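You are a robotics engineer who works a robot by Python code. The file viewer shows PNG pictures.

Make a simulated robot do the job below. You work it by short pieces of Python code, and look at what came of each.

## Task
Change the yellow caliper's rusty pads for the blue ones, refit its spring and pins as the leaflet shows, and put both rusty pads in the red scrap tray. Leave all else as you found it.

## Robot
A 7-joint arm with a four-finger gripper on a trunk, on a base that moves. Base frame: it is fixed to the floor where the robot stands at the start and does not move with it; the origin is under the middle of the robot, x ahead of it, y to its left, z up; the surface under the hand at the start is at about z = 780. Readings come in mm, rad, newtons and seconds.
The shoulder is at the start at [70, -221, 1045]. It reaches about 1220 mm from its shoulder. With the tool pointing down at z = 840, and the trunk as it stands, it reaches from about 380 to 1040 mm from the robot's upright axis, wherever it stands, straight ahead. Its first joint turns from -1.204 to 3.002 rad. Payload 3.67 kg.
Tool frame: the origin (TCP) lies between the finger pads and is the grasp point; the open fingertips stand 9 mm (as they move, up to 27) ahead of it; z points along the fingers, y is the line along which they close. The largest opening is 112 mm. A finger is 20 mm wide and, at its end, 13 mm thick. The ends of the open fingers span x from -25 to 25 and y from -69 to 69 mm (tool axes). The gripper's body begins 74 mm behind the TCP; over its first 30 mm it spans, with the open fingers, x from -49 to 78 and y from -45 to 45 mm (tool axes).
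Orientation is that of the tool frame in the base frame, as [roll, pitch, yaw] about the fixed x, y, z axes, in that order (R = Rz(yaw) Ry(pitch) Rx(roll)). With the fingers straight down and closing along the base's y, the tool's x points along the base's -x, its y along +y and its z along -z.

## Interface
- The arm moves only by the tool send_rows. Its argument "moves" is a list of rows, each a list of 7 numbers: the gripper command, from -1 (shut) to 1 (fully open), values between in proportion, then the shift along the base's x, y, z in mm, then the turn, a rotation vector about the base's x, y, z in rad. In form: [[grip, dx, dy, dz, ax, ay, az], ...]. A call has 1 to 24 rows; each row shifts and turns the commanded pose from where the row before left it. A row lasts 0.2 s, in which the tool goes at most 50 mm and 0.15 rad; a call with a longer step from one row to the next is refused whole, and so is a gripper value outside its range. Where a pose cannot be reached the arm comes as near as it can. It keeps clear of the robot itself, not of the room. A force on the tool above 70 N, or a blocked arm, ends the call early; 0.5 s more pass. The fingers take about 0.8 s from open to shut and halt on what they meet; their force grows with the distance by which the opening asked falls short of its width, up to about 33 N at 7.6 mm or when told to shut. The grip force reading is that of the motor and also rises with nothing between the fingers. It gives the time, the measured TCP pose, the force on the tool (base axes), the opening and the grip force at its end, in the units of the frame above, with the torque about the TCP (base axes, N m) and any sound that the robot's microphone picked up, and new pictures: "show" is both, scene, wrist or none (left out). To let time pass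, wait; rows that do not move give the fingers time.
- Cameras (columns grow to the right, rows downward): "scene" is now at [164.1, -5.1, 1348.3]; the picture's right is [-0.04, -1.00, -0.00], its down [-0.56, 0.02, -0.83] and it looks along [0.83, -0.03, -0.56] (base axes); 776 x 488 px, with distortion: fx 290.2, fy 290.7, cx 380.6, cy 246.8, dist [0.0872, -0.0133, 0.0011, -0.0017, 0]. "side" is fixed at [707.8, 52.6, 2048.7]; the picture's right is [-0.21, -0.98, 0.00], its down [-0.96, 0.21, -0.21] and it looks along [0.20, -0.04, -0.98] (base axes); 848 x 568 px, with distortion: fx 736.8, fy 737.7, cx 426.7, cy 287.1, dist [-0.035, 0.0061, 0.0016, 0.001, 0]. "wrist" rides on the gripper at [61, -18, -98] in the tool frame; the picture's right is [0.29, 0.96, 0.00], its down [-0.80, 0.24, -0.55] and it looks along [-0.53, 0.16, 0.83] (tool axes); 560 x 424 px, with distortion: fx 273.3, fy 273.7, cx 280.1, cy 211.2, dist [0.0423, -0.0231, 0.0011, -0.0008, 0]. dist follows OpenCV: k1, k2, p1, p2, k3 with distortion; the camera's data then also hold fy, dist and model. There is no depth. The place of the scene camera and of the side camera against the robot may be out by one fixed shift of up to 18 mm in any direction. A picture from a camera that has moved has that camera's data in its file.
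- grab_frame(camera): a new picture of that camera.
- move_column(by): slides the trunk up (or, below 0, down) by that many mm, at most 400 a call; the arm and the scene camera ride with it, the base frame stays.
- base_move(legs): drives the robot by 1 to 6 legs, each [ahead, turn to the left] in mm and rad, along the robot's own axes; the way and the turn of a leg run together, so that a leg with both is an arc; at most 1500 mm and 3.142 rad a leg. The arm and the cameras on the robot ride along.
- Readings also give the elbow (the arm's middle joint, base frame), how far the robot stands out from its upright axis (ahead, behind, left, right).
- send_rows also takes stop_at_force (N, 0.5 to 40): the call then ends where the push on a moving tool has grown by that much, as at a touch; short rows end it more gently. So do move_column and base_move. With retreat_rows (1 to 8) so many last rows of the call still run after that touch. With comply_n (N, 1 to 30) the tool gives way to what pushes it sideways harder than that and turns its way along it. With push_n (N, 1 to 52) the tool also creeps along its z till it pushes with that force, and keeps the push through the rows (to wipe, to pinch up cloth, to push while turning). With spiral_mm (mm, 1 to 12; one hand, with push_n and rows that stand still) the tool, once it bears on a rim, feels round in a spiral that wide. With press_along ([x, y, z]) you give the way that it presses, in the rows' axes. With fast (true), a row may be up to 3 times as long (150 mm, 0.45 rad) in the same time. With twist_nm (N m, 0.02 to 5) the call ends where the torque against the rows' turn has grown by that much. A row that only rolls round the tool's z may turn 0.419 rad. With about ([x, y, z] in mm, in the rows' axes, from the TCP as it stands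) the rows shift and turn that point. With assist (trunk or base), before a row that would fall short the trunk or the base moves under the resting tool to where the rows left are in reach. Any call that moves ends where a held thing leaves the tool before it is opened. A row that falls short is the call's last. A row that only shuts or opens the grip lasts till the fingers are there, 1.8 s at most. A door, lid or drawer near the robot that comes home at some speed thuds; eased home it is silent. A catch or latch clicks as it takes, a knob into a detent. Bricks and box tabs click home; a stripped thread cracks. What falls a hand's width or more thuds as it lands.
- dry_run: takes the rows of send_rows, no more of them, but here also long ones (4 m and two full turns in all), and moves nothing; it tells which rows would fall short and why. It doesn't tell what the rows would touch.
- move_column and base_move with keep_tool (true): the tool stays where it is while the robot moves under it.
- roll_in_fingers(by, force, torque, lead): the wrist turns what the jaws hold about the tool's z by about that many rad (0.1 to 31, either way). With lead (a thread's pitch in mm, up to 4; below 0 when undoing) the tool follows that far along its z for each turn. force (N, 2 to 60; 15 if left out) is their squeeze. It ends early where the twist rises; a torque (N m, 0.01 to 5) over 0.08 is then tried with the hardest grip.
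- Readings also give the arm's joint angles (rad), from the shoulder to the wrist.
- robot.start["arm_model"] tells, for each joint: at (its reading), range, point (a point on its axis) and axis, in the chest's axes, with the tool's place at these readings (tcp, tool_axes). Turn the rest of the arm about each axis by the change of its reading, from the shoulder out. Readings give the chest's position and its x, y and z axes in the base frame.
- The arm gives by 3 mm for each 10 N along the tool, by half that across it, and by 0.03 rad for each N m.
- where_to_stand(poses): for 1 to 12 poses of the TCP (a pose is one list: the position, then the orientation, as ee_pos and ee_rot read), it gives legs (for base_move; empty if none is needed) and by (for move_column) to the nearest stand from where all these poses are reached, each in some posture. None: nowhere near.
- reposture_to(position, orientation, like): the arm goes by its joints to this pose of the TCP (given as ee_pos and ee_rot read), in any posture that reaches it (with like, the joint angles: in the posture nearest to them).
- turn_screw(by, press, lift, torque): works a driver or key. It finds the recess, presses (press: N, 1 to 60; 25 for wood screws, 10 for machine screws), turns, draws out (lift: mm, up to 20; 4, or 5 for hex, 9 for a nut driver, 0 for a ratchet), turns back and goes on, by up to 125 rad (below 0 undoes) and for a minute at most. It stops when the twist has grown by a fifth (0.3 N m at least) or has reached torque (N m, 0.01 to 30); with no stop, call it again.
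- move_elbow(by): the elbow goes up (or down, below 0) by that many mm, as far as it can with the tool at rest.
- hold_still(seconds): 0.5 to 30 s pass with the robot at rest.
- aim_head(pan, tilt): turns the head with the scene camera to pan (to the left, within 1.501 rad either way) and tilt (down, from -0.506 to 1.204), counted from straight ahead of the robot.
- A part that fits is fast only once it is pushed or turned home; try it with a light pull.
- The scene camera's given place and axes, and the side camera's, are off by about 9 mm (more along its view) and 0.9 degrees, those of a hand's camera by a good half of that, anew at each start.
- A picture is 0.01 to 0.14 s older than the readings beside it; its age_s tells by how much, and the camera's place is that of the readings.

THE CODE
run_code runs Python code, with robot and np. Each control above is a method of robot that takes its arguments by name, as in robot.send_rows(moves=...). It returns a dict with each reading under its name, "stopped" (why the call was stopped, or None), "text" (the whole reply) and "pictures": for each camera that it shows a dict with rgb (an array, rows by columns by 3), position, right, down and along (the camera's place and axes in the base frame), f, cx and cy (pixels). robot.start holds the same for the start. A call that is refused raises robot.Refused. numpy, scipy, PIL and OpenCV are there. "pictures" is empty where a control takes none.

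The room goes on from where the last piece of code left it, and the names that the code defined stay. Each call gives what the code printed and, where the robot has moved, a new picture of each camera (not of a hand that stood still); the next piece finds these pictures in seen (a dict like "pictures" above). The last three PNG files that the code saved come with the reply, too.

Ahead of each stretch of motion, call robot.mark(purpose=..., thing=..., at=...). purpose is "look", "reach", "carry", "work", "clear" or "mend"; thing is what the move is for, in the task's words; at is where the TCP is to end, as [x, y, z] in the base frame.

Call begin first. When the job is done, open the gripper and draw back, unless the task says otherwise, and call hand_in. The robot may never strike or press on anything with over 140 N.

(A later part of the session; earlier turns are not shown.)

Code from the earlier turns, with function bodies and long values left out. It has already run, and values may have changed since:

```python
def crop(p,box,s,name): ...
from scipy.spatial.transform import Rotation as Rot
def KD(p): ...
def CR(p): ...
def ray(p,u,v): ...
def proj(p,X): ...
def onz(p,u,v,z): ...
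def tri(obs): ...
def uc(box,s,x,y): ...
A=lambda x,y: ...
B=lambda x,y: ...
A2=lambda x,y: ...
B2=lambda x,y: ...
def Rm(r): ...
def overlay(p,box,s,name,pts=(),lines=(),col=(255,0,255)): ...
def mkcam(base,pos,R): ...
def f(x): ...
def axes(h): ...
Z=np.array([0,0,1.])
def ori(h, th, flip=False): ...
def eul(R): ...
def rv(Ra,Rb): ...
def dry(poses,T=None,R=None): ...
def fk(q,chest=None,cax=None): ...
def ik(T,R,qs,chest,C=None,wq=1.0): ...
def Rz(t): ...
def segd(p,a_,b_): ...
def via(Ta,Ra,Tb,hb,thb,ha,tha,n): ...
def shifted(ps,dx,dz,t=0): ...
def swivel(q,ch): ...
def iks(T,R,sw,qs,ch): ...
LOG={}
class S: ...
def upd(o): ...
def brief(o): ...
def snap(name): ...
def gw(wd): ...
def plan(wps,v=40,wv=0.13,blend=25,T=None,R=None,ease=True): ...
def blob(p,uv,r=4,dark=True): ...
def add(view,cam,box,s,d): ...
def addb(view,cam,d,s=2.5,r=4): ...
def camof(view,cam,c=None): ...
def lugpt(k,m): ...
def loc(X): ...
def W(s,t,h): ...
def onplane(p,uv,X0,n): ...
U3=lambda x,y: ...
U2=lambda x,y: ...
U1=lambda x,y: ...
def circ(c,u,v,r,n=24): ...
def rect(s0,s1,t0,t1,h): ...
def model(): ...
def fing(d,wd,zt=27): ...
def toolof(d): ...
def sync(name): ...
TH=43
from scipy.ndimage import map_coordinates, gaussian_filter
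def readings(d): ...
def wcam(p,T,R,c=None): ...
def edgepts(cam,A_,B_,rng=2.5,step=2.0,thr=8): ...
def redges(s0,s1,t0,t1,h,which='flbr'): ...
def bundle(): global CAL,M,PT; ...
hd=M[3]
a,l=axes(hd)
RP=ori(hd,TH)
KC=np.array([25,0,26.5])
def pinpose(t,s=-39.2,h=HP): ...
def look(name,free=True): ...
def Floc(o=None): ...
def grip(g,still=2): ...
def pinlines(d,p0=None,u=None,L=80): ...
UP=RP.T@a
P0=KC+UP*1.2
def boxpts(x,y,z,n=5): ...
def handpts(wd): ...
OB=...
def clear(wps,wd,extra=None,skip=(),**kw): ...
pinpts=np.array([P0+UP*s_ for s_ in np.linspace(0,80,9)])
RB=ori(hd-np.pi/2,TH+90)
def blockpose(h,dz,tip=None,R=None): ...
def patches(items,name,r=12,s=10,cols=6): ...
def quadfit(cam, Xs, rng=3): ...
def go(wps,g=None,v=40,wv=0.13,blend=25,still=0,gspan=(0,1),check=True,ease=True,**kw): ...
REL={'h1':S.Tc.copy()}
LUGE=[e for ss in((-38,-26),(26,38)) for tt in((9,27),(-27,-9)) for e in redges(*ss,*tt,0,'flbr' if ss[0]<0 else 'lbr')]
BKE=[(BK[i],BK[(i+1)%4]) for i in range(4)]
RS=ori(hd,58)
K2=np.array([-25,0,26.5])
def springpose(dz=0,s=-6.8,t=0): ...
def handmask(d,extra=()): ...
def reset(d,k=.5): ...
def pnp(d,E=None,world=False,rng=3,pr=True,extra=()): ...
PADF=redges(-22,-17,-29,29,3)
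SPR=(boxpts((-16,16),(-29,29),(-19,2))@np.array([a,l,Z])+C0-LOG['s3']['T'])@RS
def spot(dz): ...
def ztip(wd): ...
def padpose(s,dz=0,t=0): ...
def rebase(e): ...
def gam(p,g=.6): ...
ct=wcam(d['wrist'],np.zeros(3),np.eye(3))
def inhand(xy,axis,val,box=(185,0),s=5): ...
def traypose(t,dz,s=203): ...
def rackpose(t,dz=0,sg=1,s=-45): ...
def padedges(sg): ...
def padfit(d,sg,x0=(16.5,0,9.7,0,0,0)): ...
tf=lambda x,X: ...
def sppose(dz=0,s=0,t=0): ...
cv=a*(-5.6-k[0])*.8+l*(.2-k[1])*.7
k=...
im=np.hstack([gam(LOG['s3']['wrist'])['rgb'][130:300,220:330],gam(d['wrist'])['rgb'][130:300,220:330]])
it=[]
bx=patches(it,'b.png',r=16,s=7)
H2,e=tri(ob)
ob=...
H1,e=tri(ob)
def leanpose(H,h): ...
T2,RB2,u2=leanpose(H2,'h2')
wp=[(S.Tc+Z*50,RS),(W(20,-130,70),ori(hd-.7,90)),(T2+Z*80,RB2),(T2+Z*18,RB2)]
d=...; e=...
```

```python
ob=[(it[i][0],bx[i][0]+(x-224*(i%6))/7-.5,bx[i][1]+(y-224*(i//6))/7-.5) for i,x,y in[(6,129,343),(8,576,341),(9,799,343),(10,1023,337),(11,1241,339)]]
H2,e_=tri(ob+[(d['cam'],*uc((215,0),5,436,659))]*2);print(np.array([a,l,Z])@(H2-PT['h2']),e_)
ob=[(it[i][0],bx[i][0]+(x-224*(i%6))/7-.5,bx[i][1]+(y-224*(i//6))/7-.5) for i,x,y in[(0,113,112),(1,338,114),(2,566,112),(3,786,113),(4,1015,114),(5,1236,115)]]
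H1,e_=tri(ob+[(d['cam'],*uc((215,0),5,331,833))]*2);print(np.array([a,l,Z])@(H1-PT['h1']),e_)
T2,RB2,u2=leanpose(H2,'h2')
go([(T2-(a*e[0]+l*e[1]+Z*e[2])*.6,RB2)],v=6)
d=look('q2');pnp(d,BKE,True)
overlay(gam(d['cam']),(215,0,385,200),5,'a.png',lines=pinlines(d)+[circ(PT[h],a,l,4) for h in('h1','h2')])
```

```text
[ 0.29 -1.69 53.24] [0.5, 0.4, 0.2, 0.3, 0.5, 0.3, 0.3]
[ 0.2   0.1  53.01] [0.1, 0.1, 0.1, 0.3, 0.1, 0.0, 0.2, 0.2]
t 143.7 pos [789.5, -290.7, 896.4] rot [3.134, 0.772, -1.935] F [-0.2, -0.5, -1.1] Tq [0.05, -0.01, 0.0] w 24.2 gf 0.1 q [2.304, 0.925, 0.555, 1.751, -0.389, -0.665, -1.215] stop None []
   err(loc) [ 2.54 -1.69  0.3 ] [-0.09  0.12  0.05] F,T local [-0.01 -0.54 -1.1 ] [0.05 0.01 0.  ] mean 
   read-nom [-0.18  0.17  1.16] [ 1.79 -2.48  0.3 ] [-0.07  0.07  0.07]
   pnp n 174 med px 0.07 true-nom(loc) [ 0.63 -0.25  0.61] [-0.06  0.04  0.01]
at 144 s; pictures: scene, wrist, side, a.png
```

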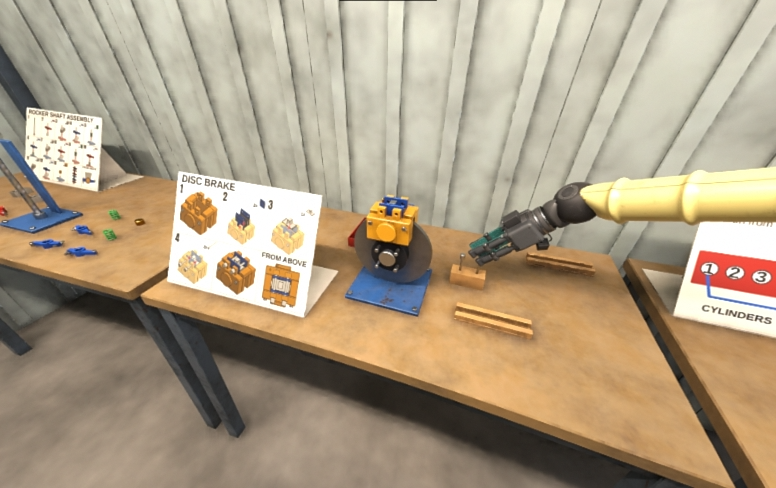

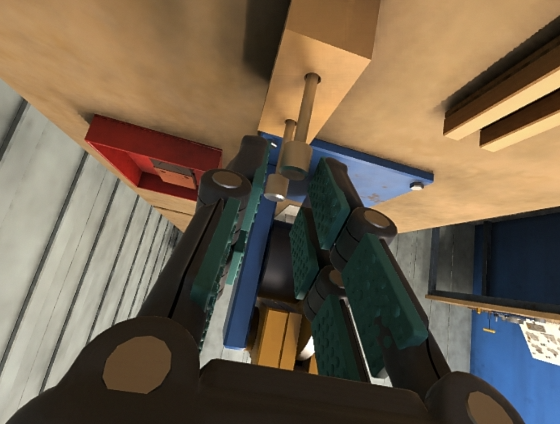

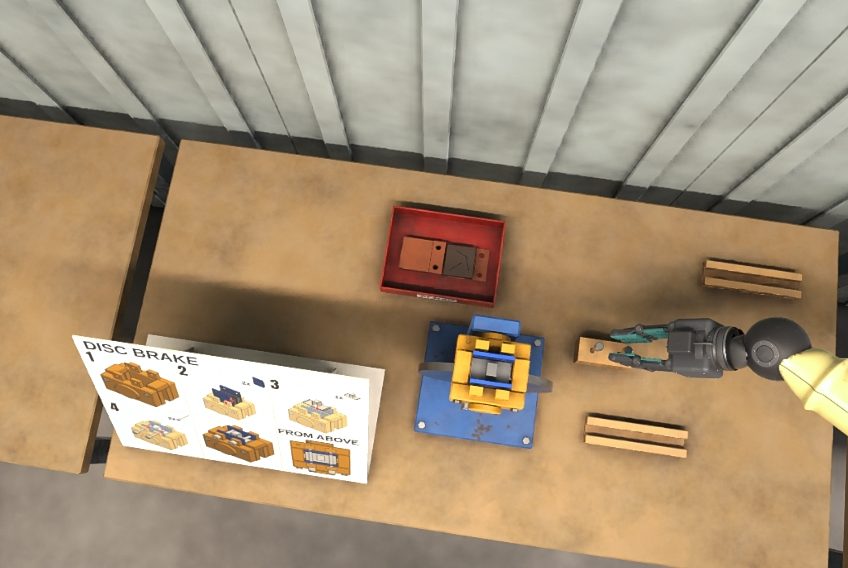

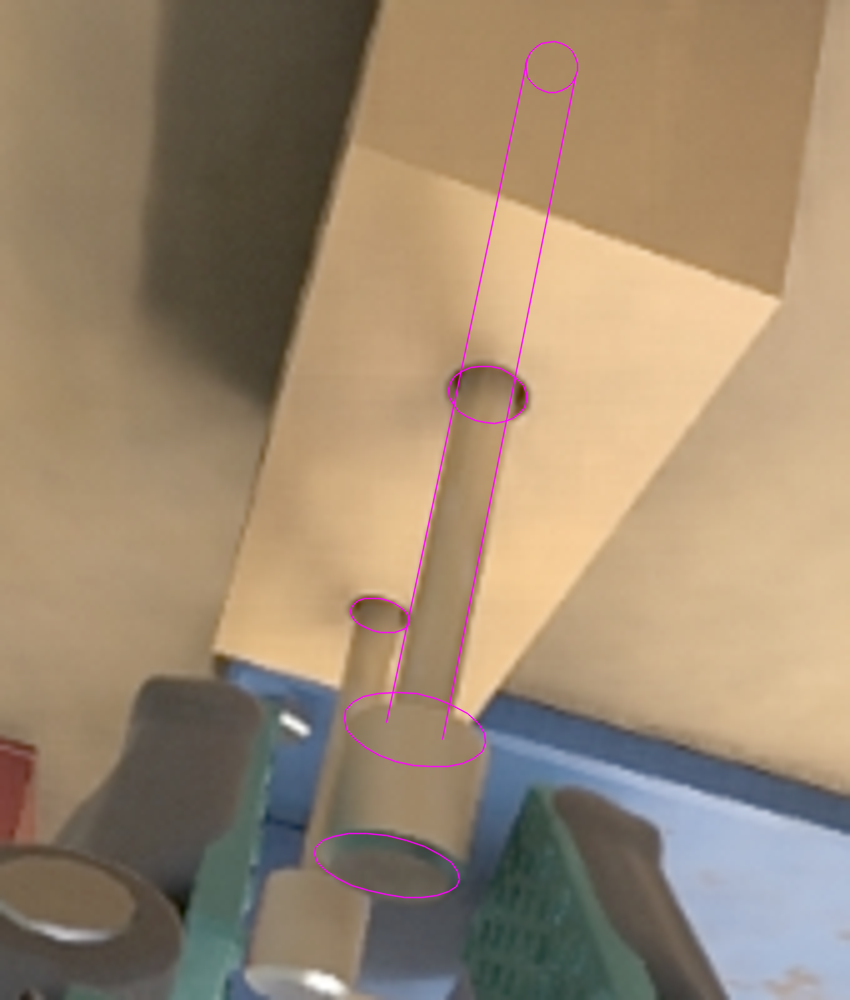

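```python
grip(-1,0);look('q3',False)
if 12<S.o['width']<16:
    robot.mark(purpose='carry',thing='left pin to the left hole of the caliper',at=pinpose(18,-39.2-90).tolist())
    go([(S.Tc-u2*50,RB2)],v=10);look('q4')
    OB.pop('pin2')
    wp=[(S.Tc+Z*70-a*10,RB),(W(-186,-140,18),ori(hd-.7,TH+40)),(pinpose(18,-39.2-110),RP),(pinpose(18,-39.2-88),RP)]
    if clear(wp,14,pinpts)>4:
        go(wp);d=look('q5')
        overlay(d['cam'],(215,0,385,200),6,'a.png',lines=pinlines(d))
        overlay(camof(d,'side'),(430,380,530,490),10,'b.png',lines=model()[:4]+pinlines(d))
```

```text
t 144.3 pos [789.5, -290.9, 896.2] rot [3.134, 0.772, -1.935] F [-0.4, -0.2, 1.0] Tq [0.01, 0.03, 0.01] w 13.8 gf 32.7 q [2.302, 0.925, 0.557, 1.751, -0.389, -0.665, -1.216] stop None []
   F,T local [-0.3  -0.33  1.  ] [-0.    0.03  0.01]
   read-nom [-0.18 -0.02  1.01] [ 1.79 -2.68  0.1 ] [-0.06  0.07  0.07]
t 145.9 pos [788.3, -289.3, 946.9] rot [3.138, 0.776, -1.934] F [0.3, -0.2, -0.4] Tq [0.02, 0.03, 0.03] w 13.8 gf 33.6 q [2.372, 0.927, 0.564, 1.744, -0.401, -0.723, -1.159] stop None []
   err(loc) [0.72 0.39 0.82] [ 0.06 -0.12 -0.06] F,T local [ 0.35 -0.08 -0.4 ] [0.01 0.04 0.03] mean 
   read-nom [0.6  0.98 0.42] [0.81 0.11 0.82] [ 0.05 -0.14 -0.  ]
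clear {'body': 12.0, 'bridgeL': 27.3, 'lugsF': 8.0, 'cover': 17.4, 'block': 14.6, 'pin1': 36.7, 'padF': 24.0}
t 150.6 pos [648.6, 24.5, 1025.9] rot [-3.136, -0.818, -0.365] F [0.4, -0.5, 0.3] Tq [0.02, 0.03, -0.03] w 13.8 gf 32.4 q [2.752, -0.005, 0.719, 2.159, -1.531, -0.894, -0.958] stop None []
   err(loc) [3.3  0.86 1.33] [ 0.25  0.05 -0.07] F,T local [ 0.55 -0.33  0.3 ] [ 0.01  0.04 -0.03] mean 
   read-nom [0.4  0.63 0.62] [ 3.39 -0.36  1.33] [ 0.24  0.1  -0.04]
at 151 s; pictures: scene, wrist, side, a.png, b.png
```

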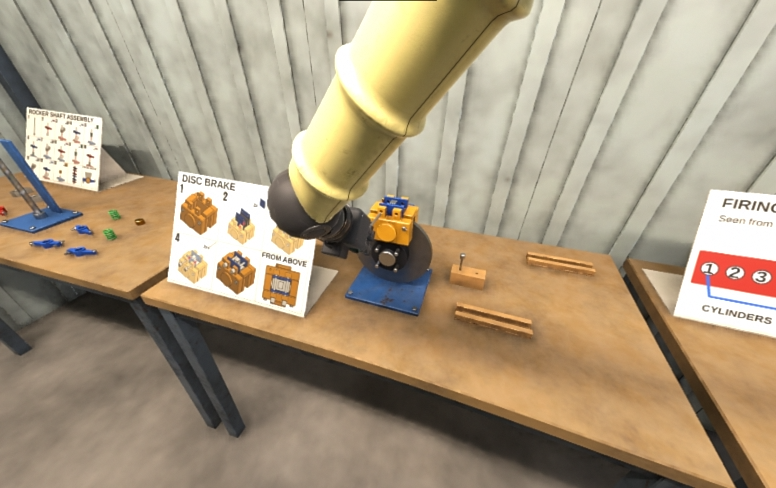

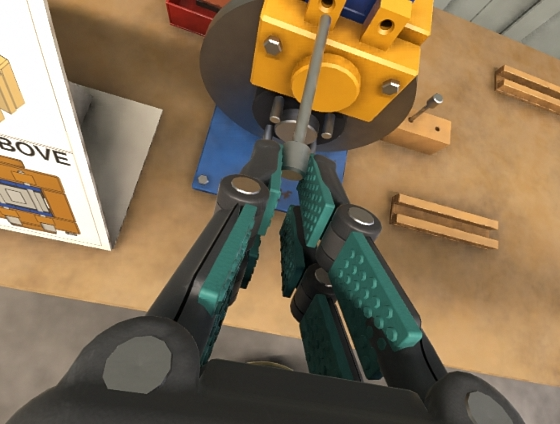

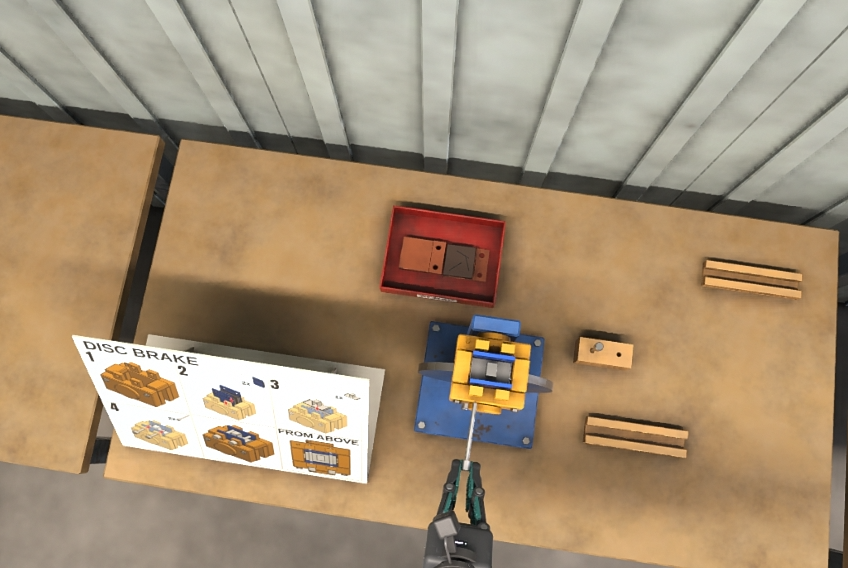

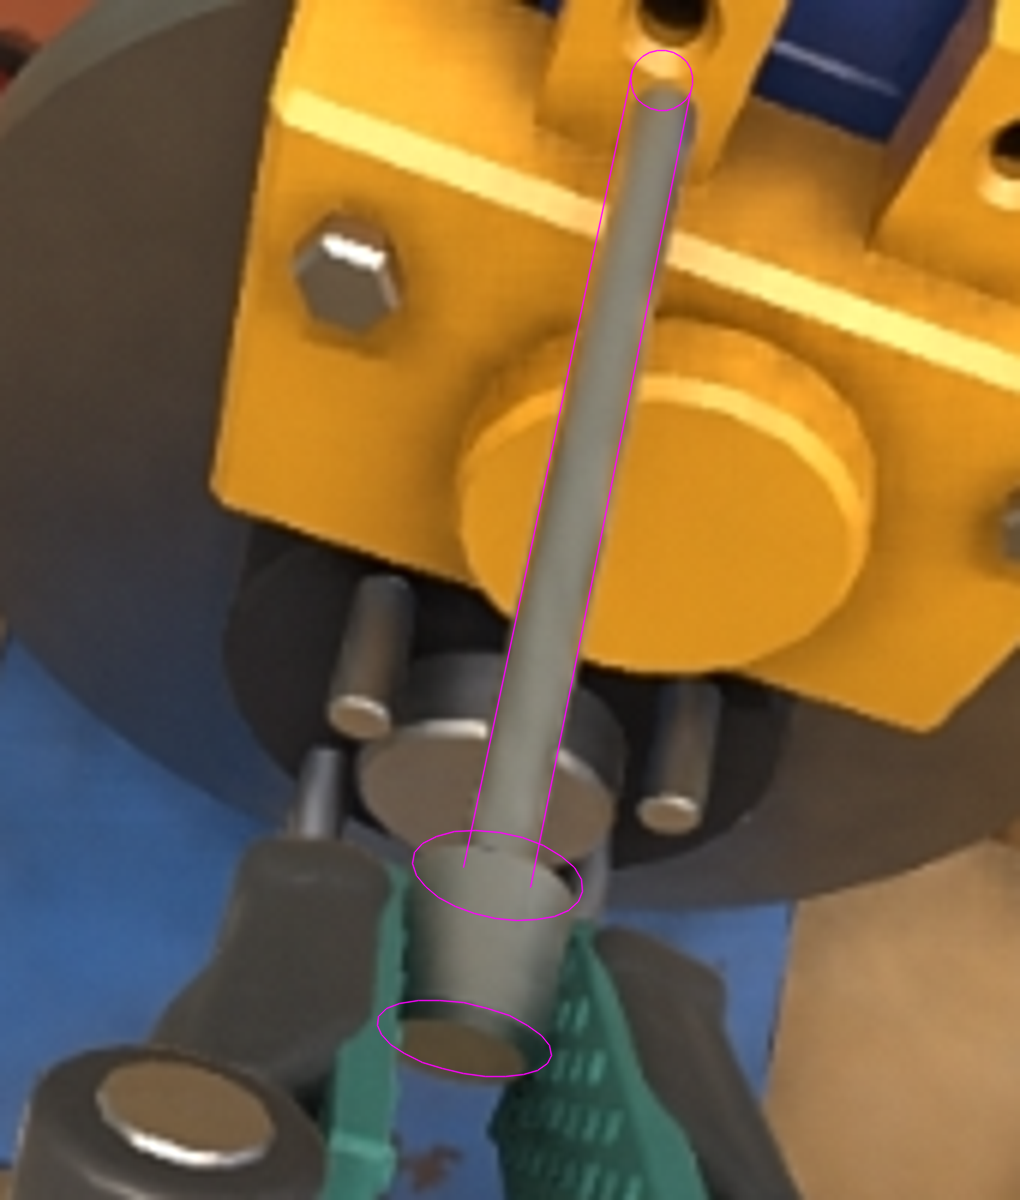

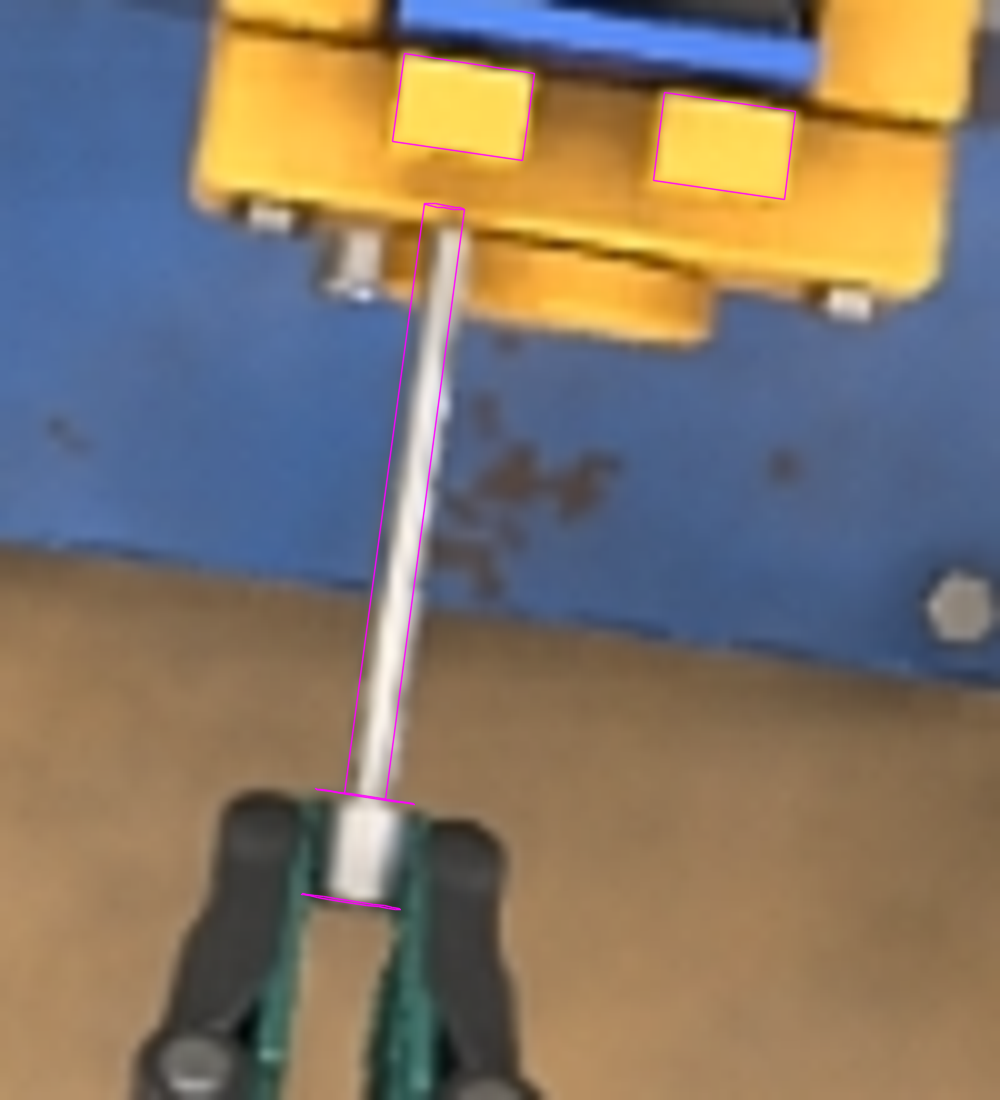

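```python
VP=RP.T@Z;YV=np.array([0,1.,0])
def tipapex(p,guess):
    im=p['rgb'].astype(float);sat=(im[...,0]-im[...,2])
    return sat
im=np.hstack([LOG[n]['wrist']['rgb'][0:40,310:345] for n in('g3','l3','q4','q5')]);im2=np.hstack([gam(LOG[n]['wrist'])['rgb'][130:190,280:315] for n in('g3','l3','q4','q5')])
crop(np.vstack([im,im2]),(0,0,140,100),10,'a.png')
def sideprof(d,t0):
    cs=camof(d,'side');g=cs['rgb'].astype(float).min(2);T=loc(d['T']+d['R']@P0)
    def samp(s_,t_): uv=proj(cs,np.array([W(s,t,-8.5) for s,t in zip(s_,t_)]));return map_coordinates(g,[uv[:,1],uv[:,0]],order=3)
    tt=np.arange(-6,6.01,.2)+t0;cen=[];ss=T[0]+np.arange(8,62,3.)
    for s_ in ss:
        v=samp(np.full(len(tt),s_),tt);w_=np.clip(v-(v.min()+.35*(v.max()-v.min())),0,None);cen.append((w_*tt).sum()/w_.sum())
    pf=np.polyfit(ss,cen,1)
    s2=T[0]+np.arange(-20,-8,.1);v=sum(samp(s2,np.polyval(pf,s2)+k) for k in(-2,0,2));send=s2[np.gradient(v).argmax()]
    s3=T[0]+np.arange(72,86,.1);v=samp(s3,np.polyval(pf,s3));stip=s3[np.gradient(v).argmin()]
    print('   side: head end s',round(send,2),'tip s',round(stip,2),'t head',round(np.polyval(pf,T[0]),2),'t tip',round(np.polyval(pf,T[0]+79),2));return send,pf
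for n,t in(('g3',-18),('l3',18),('q5',18)): print(n,loc(LOG[n]['T']+LOG[n]['R']@P0));sideprof(LOG[n],t)
for X in(P0-UP*14,P0,P0+UP*79): print(proj(ct,X)[0],[proj(ct,X+v)[0]-proj(ct,X)[0] for v in(UP,VP,YV)])
```

```text
g3 [-129.92  -18.19   -9.44]
   side: head end s -143.62 tip s -52.42 t head -18.3 t tip -18.84
l3 [-132.32   17.55   -9.77]
   side: head end s -144.52 tip s -53.92 t head 17.69 t tip 17.76
q5 [-125.14   18.37   -8.63]
   side: head end s -138.74 tip s -48.24 t head 17.51 t tip 16.42
[291.7  172.79] [array([ 0.41, -1.98]), array([ 0.56, -0.75]), array([2.06, 0.58])]
[297.31 145.67] [array([ 0.39, -1.89]), array([ 0.58, -0.93]), array([2. , 0.6])]
[324.42  14.37] [array([ 0.3 , -1.45]), array([ 0.69, -1.68]), array([1.73, 0.67])]
at 151 s; pictures: a.png
```

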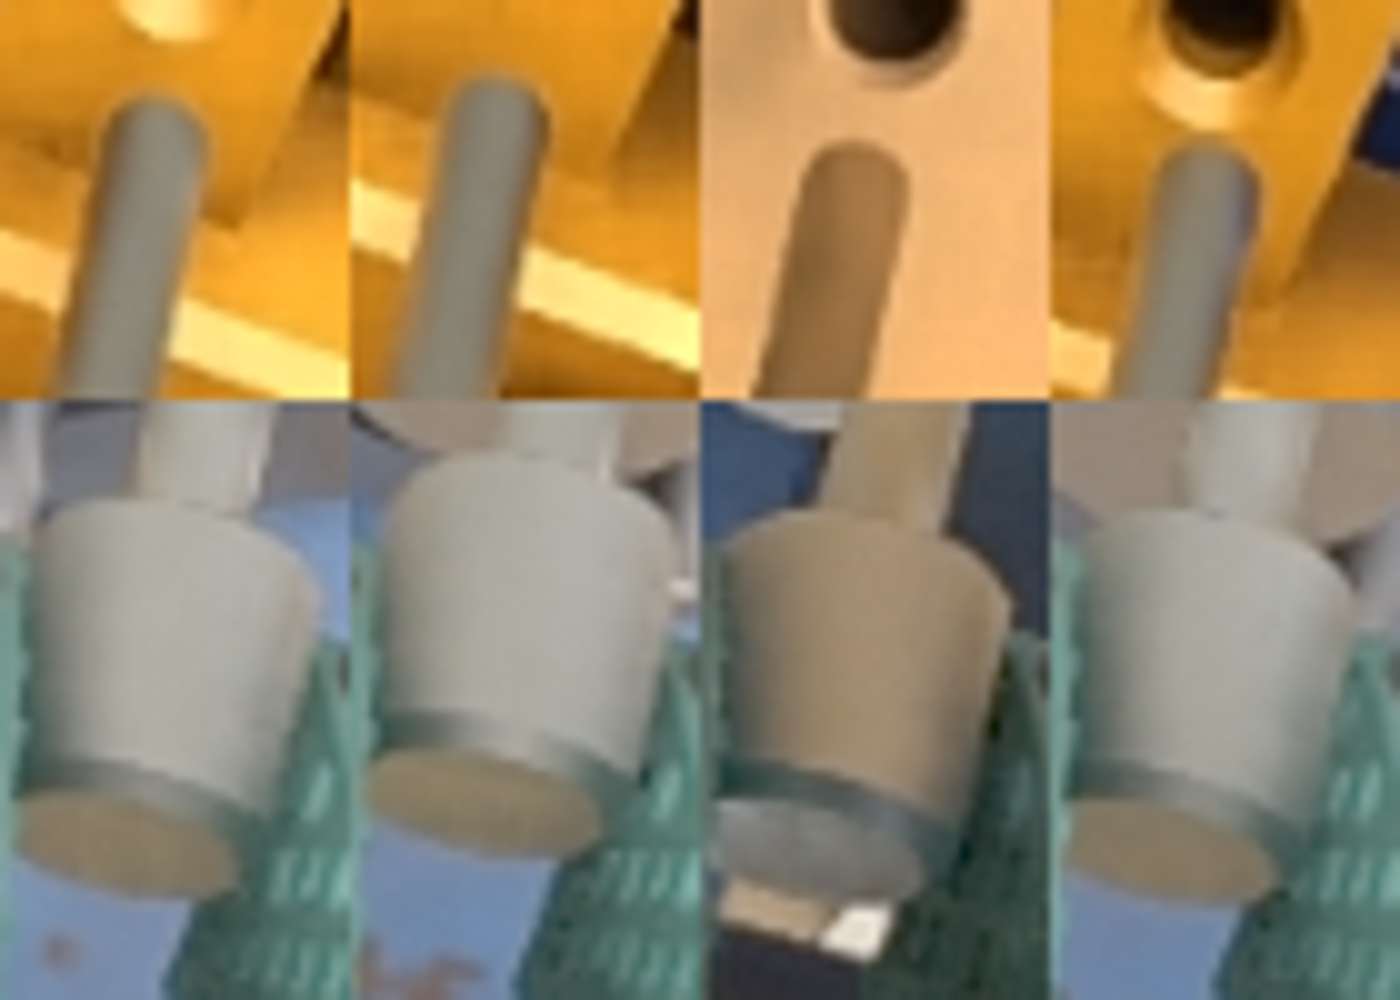

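```python
def inpin(uv,ax):
    X=onplane(ct,uv,P0+UP*ax,UP)-P0;return np.array([X@UP,X@YV,X@VP])
tipq=inpin((325.2,18.6),77.7);holeq=inpin((326.9,4.0),85.4);print(tipq,holeq)
def turned(pitch,yaw,piv,shift=np.zeros(3)):
    R=Rot.from_rotvec(np.radians(-l*pitch+Z*yaw)).as_matrix()@S.Rc
    return S.Tc+S.Rc@piv-R@piv+shift,R
Tq,Rq=turned(1.35,.9,P0,l*.1-Z*.1)
robot.mark(purpose='work',thing='left pin: push it through the lugs and pads',at=pinpose(18).tolist())
o=go([(Tq+a*3,Rq),(Tq+a*18,Rq)],v=2.5,wv=.015,blend=1,stop_at_force=3)
d=look('q6',False);pnp(d,LUGE[:8]);print(loc(d['T']+d['R']@KC));sideprof(d,18)
overlay(d['cam'],(255,0,425,200),6,'a.png',lines=model()[:2])
```

```text
[77.7   1.07 -0.98] [85.4   0.06  0.69]
t 153.1 pos [663.6, 18.4, 1024.8] rot [-3.139, -0.842, -0.35] F [-0.4, -0.5, -0.2] Tq [-0.01, 0.01, -0.13] w 13.8 gf 33.2 q [2.744, -0.012, 0.689, 2.147, -1.58, -0.874, -0.951] stop None []
   err(loc) [1.47 0.92 1.21] [ 0.14  0.06 -0.23] F,T local [-0.2  -0.61 -0.2 ] [-0.01  0.01 -0.13] mean 
   read-nom [0.21 0.26 0.52] [1.7  0.35 1.21] [ 0.12  0.08 -0.12]
   pnp n 83 med px 0.14 true-nom(loc) [1.24 0.52 0.42] [ 0.12  0.14 -0.14]
[-107.95   18.51   -8.79]
   side: head end s -120.25 tip s -24.95 t head 18.4 t tip 17.72
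at 153 s; pictures: scene, wrist, side, a.png
```

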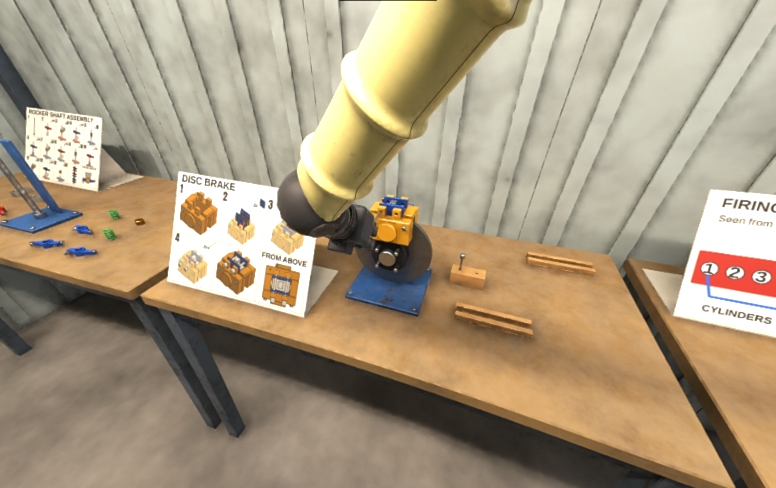

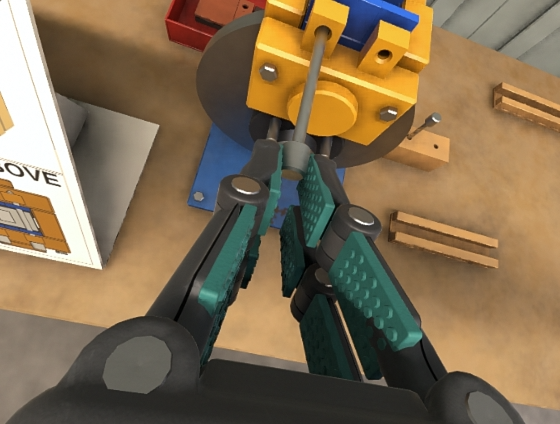

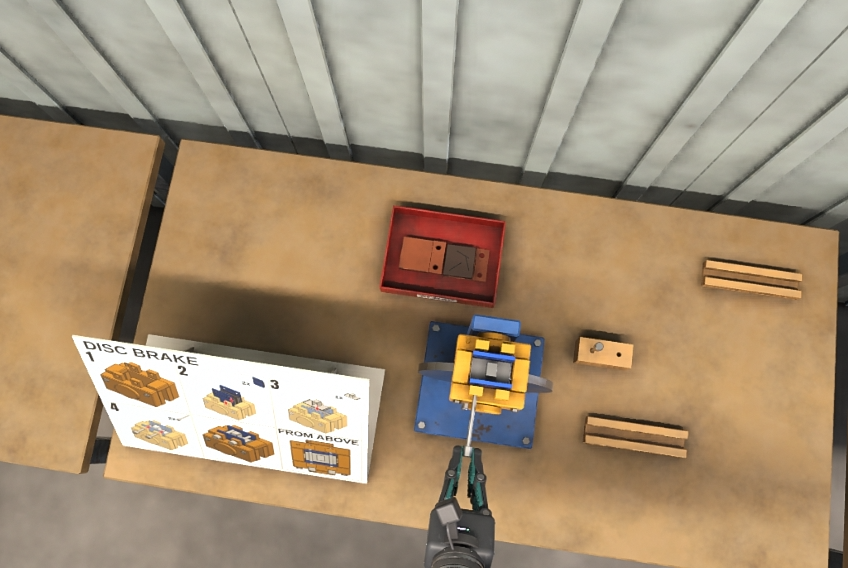

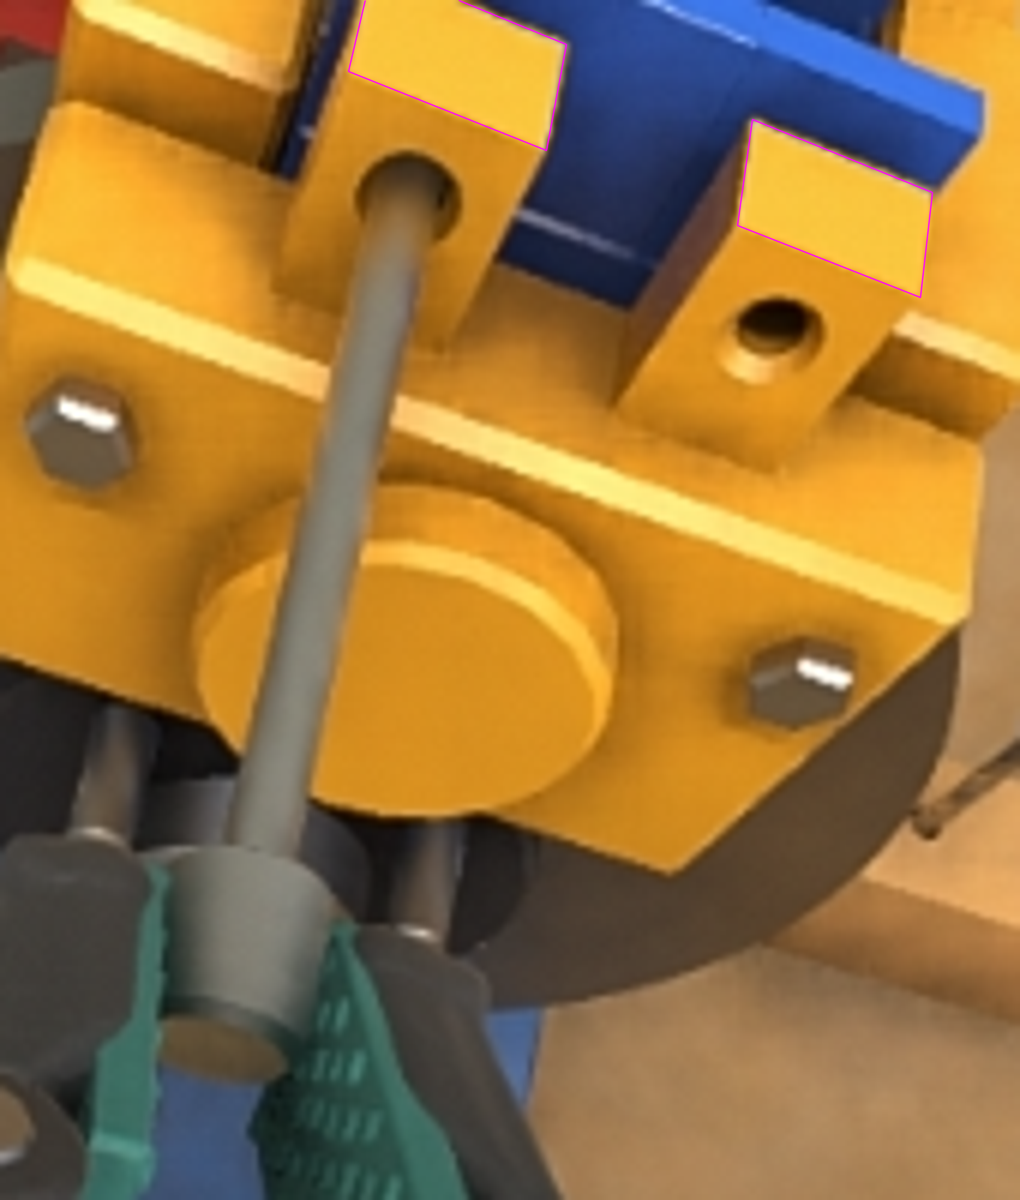

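```python
Tq,Rq=turned(.3,0,P0,-l*.6-Z*.6)
o=go([(Tq+a*4,Rq),(Tq+a*41,Rq)],v=4,wv=.015,blend=1,stop_at_force=5)
d=look('q7',False);pnp(d,LUGE[:8]+PADF);print(loc(d['T']+d['R']@KC))
overlay(gam(d['cam']),(255,0,425,200),6,'a.png',lines=model()[:2]+[circ(W(s_,18,-8.5),l,Z,2.75) for s_ in(17,loc(d['T']+d['R']@(P0+UP*77.7))[0])])
crop(d['side'],(440,315,550,425),8,'b.png')
```

```text
t 155.3 pos [685.1, 10.0, 1024.0] rot [-3.133, -0.852, -0.348] F [1.9, -0.2, 1.6] Tq [-0.02, -0.05, 0.09] w 13.8 gf 32.8 q [2.721, -0.002, 0.663, 2.122, -1.613, -0.866, -0.958] stop stopped in row 8: the force on the tool changed by as much as was asked; the commanded pose now lies on the row's line, as far along as the tool got []
   err(loc) [-16.46   1.23   1.21] [ 0.26 -0.27  0.14] F,T local [1.85 0.48 1.6 ] [-0.   -0.05  0.09] mean 
   read-nom [ 0.02  2.3  -0.63] [1.17 0.87 1.21] [ 0.25 -0.25  0.15]
   pnp n 223 med px 0.15 true-nom(loc) [0.19 0.18 0.  ] [ 0.37 -0.12  0.1 ]
[-85.26  17.72  -9.65]
at 155 s; pictures: scene, wrist, side, a.png, b.png
```

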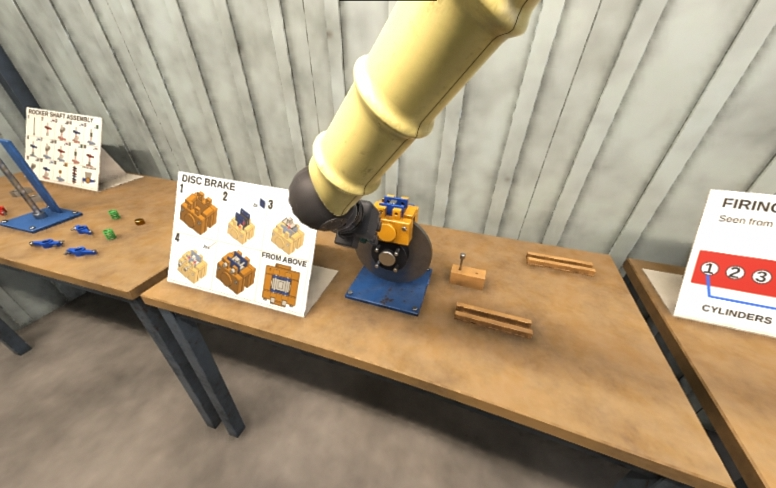

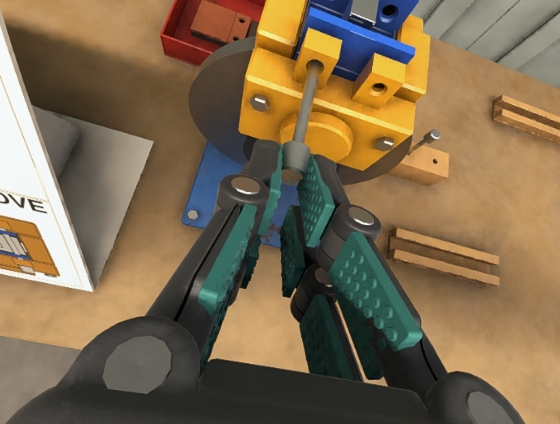

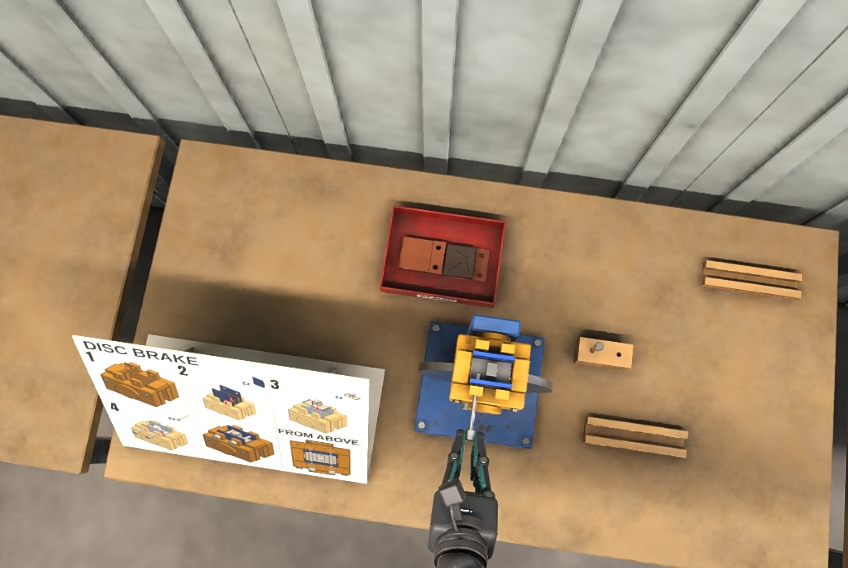

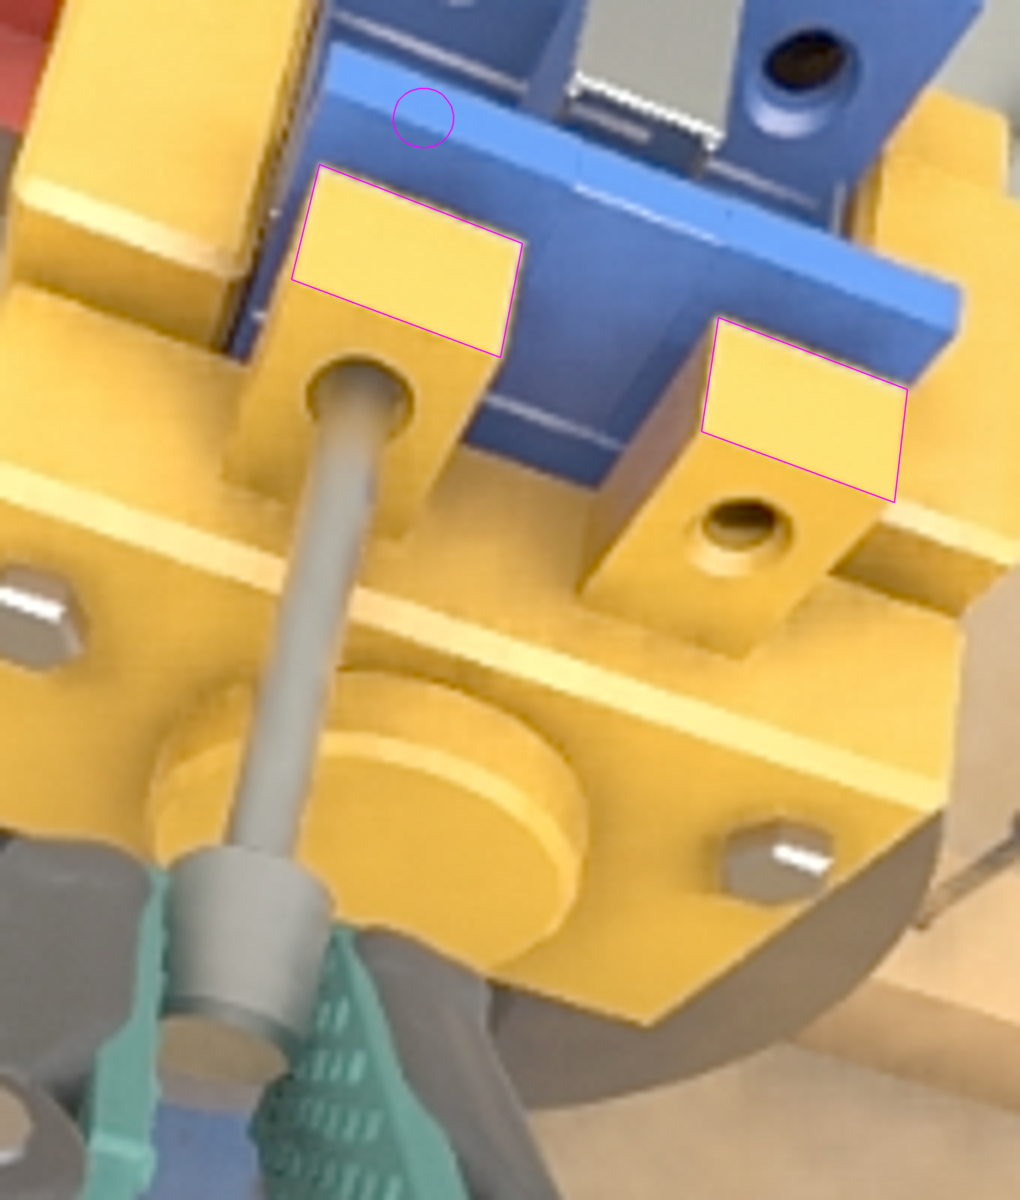

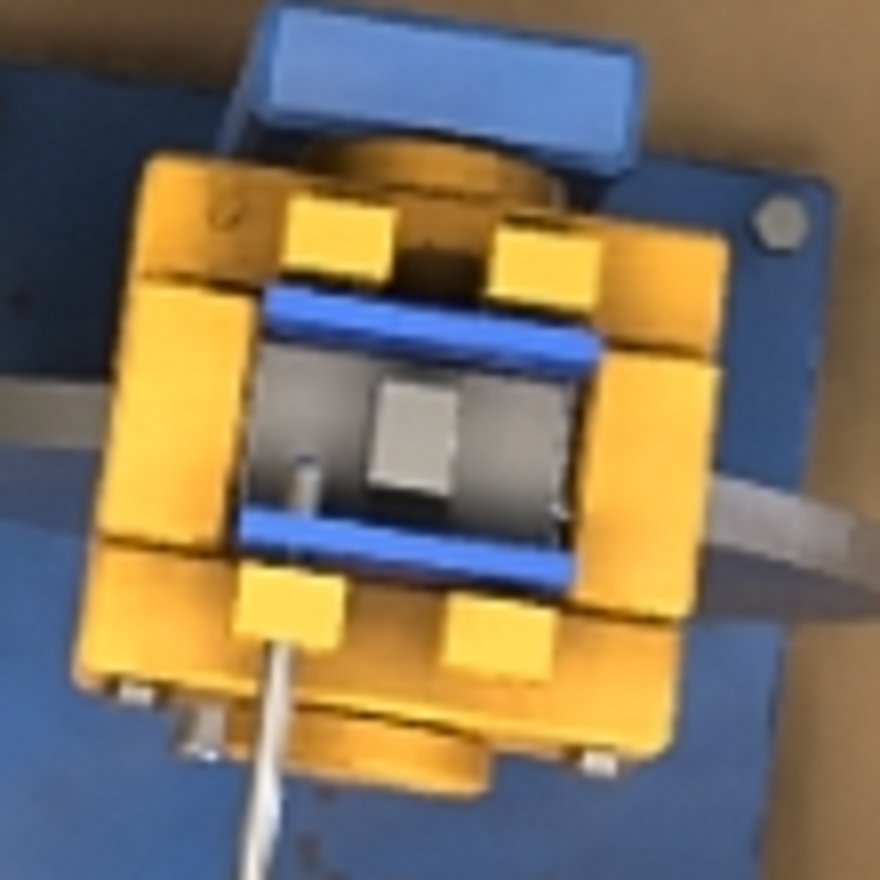

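```python
o=go([(S.Tc+a*45-Z*.2,None)],v=4,stop_at_force=14)
d=look('q8',False);pnp(d,LUGE+PADF);print(loc(d['T']+d['R']@KC));print(o['text'][:200])
overlay(gam(d['cam']),(255,0,425,200),5,'a.png',lines=model()[:4])
crop(d['side'],(440,315,550,425),8,'b.png')
```

```text
t 158.2 pos [722.0, -4.4, 1025.5] rot [-3.134, -0.852, -0.348] F [-9.0, 1.7, 1.6] Tq [0.0, -0.03, -0.05] w 13.8 gf 32.6 q [2.683, 0.016, 0.62, 2.059, -1.628, -0.845, -1.014] stop None []
   err(loc) [-4.6   0.74  2.91] [ 0.23 -0.26  0.1 ] F,T local [-9.02 -1.58  1.6 ] [ 0.01 -0.03 -0.05] mean 
   read-nom [-4.95  2.6   1.17] [-4.05  2.31  2.91] [ 0.21 -0.22  0.07]
   pnp n 288 med px 0.16 true-nom(loc) [-5.25  0.41  1.18] [ 0.3  -0.15  0.01]
[-45.7   17.88  -8.66]
clock: 158.2
ee_pos: [722.0, -4.4, 1025.5]
ee_rot: [-3.134, -0.852, -0.348]
ft_force: [-9.0, 1.7, 1.6]
wrist_torque: [0.0, -0.03, -0.05]
width: 13.8
finger_force: 32.6
joint angles: [2.683, 0.016, 0.6
at 158 s; pictures: scene, wrist, side, a.png, b.png
```

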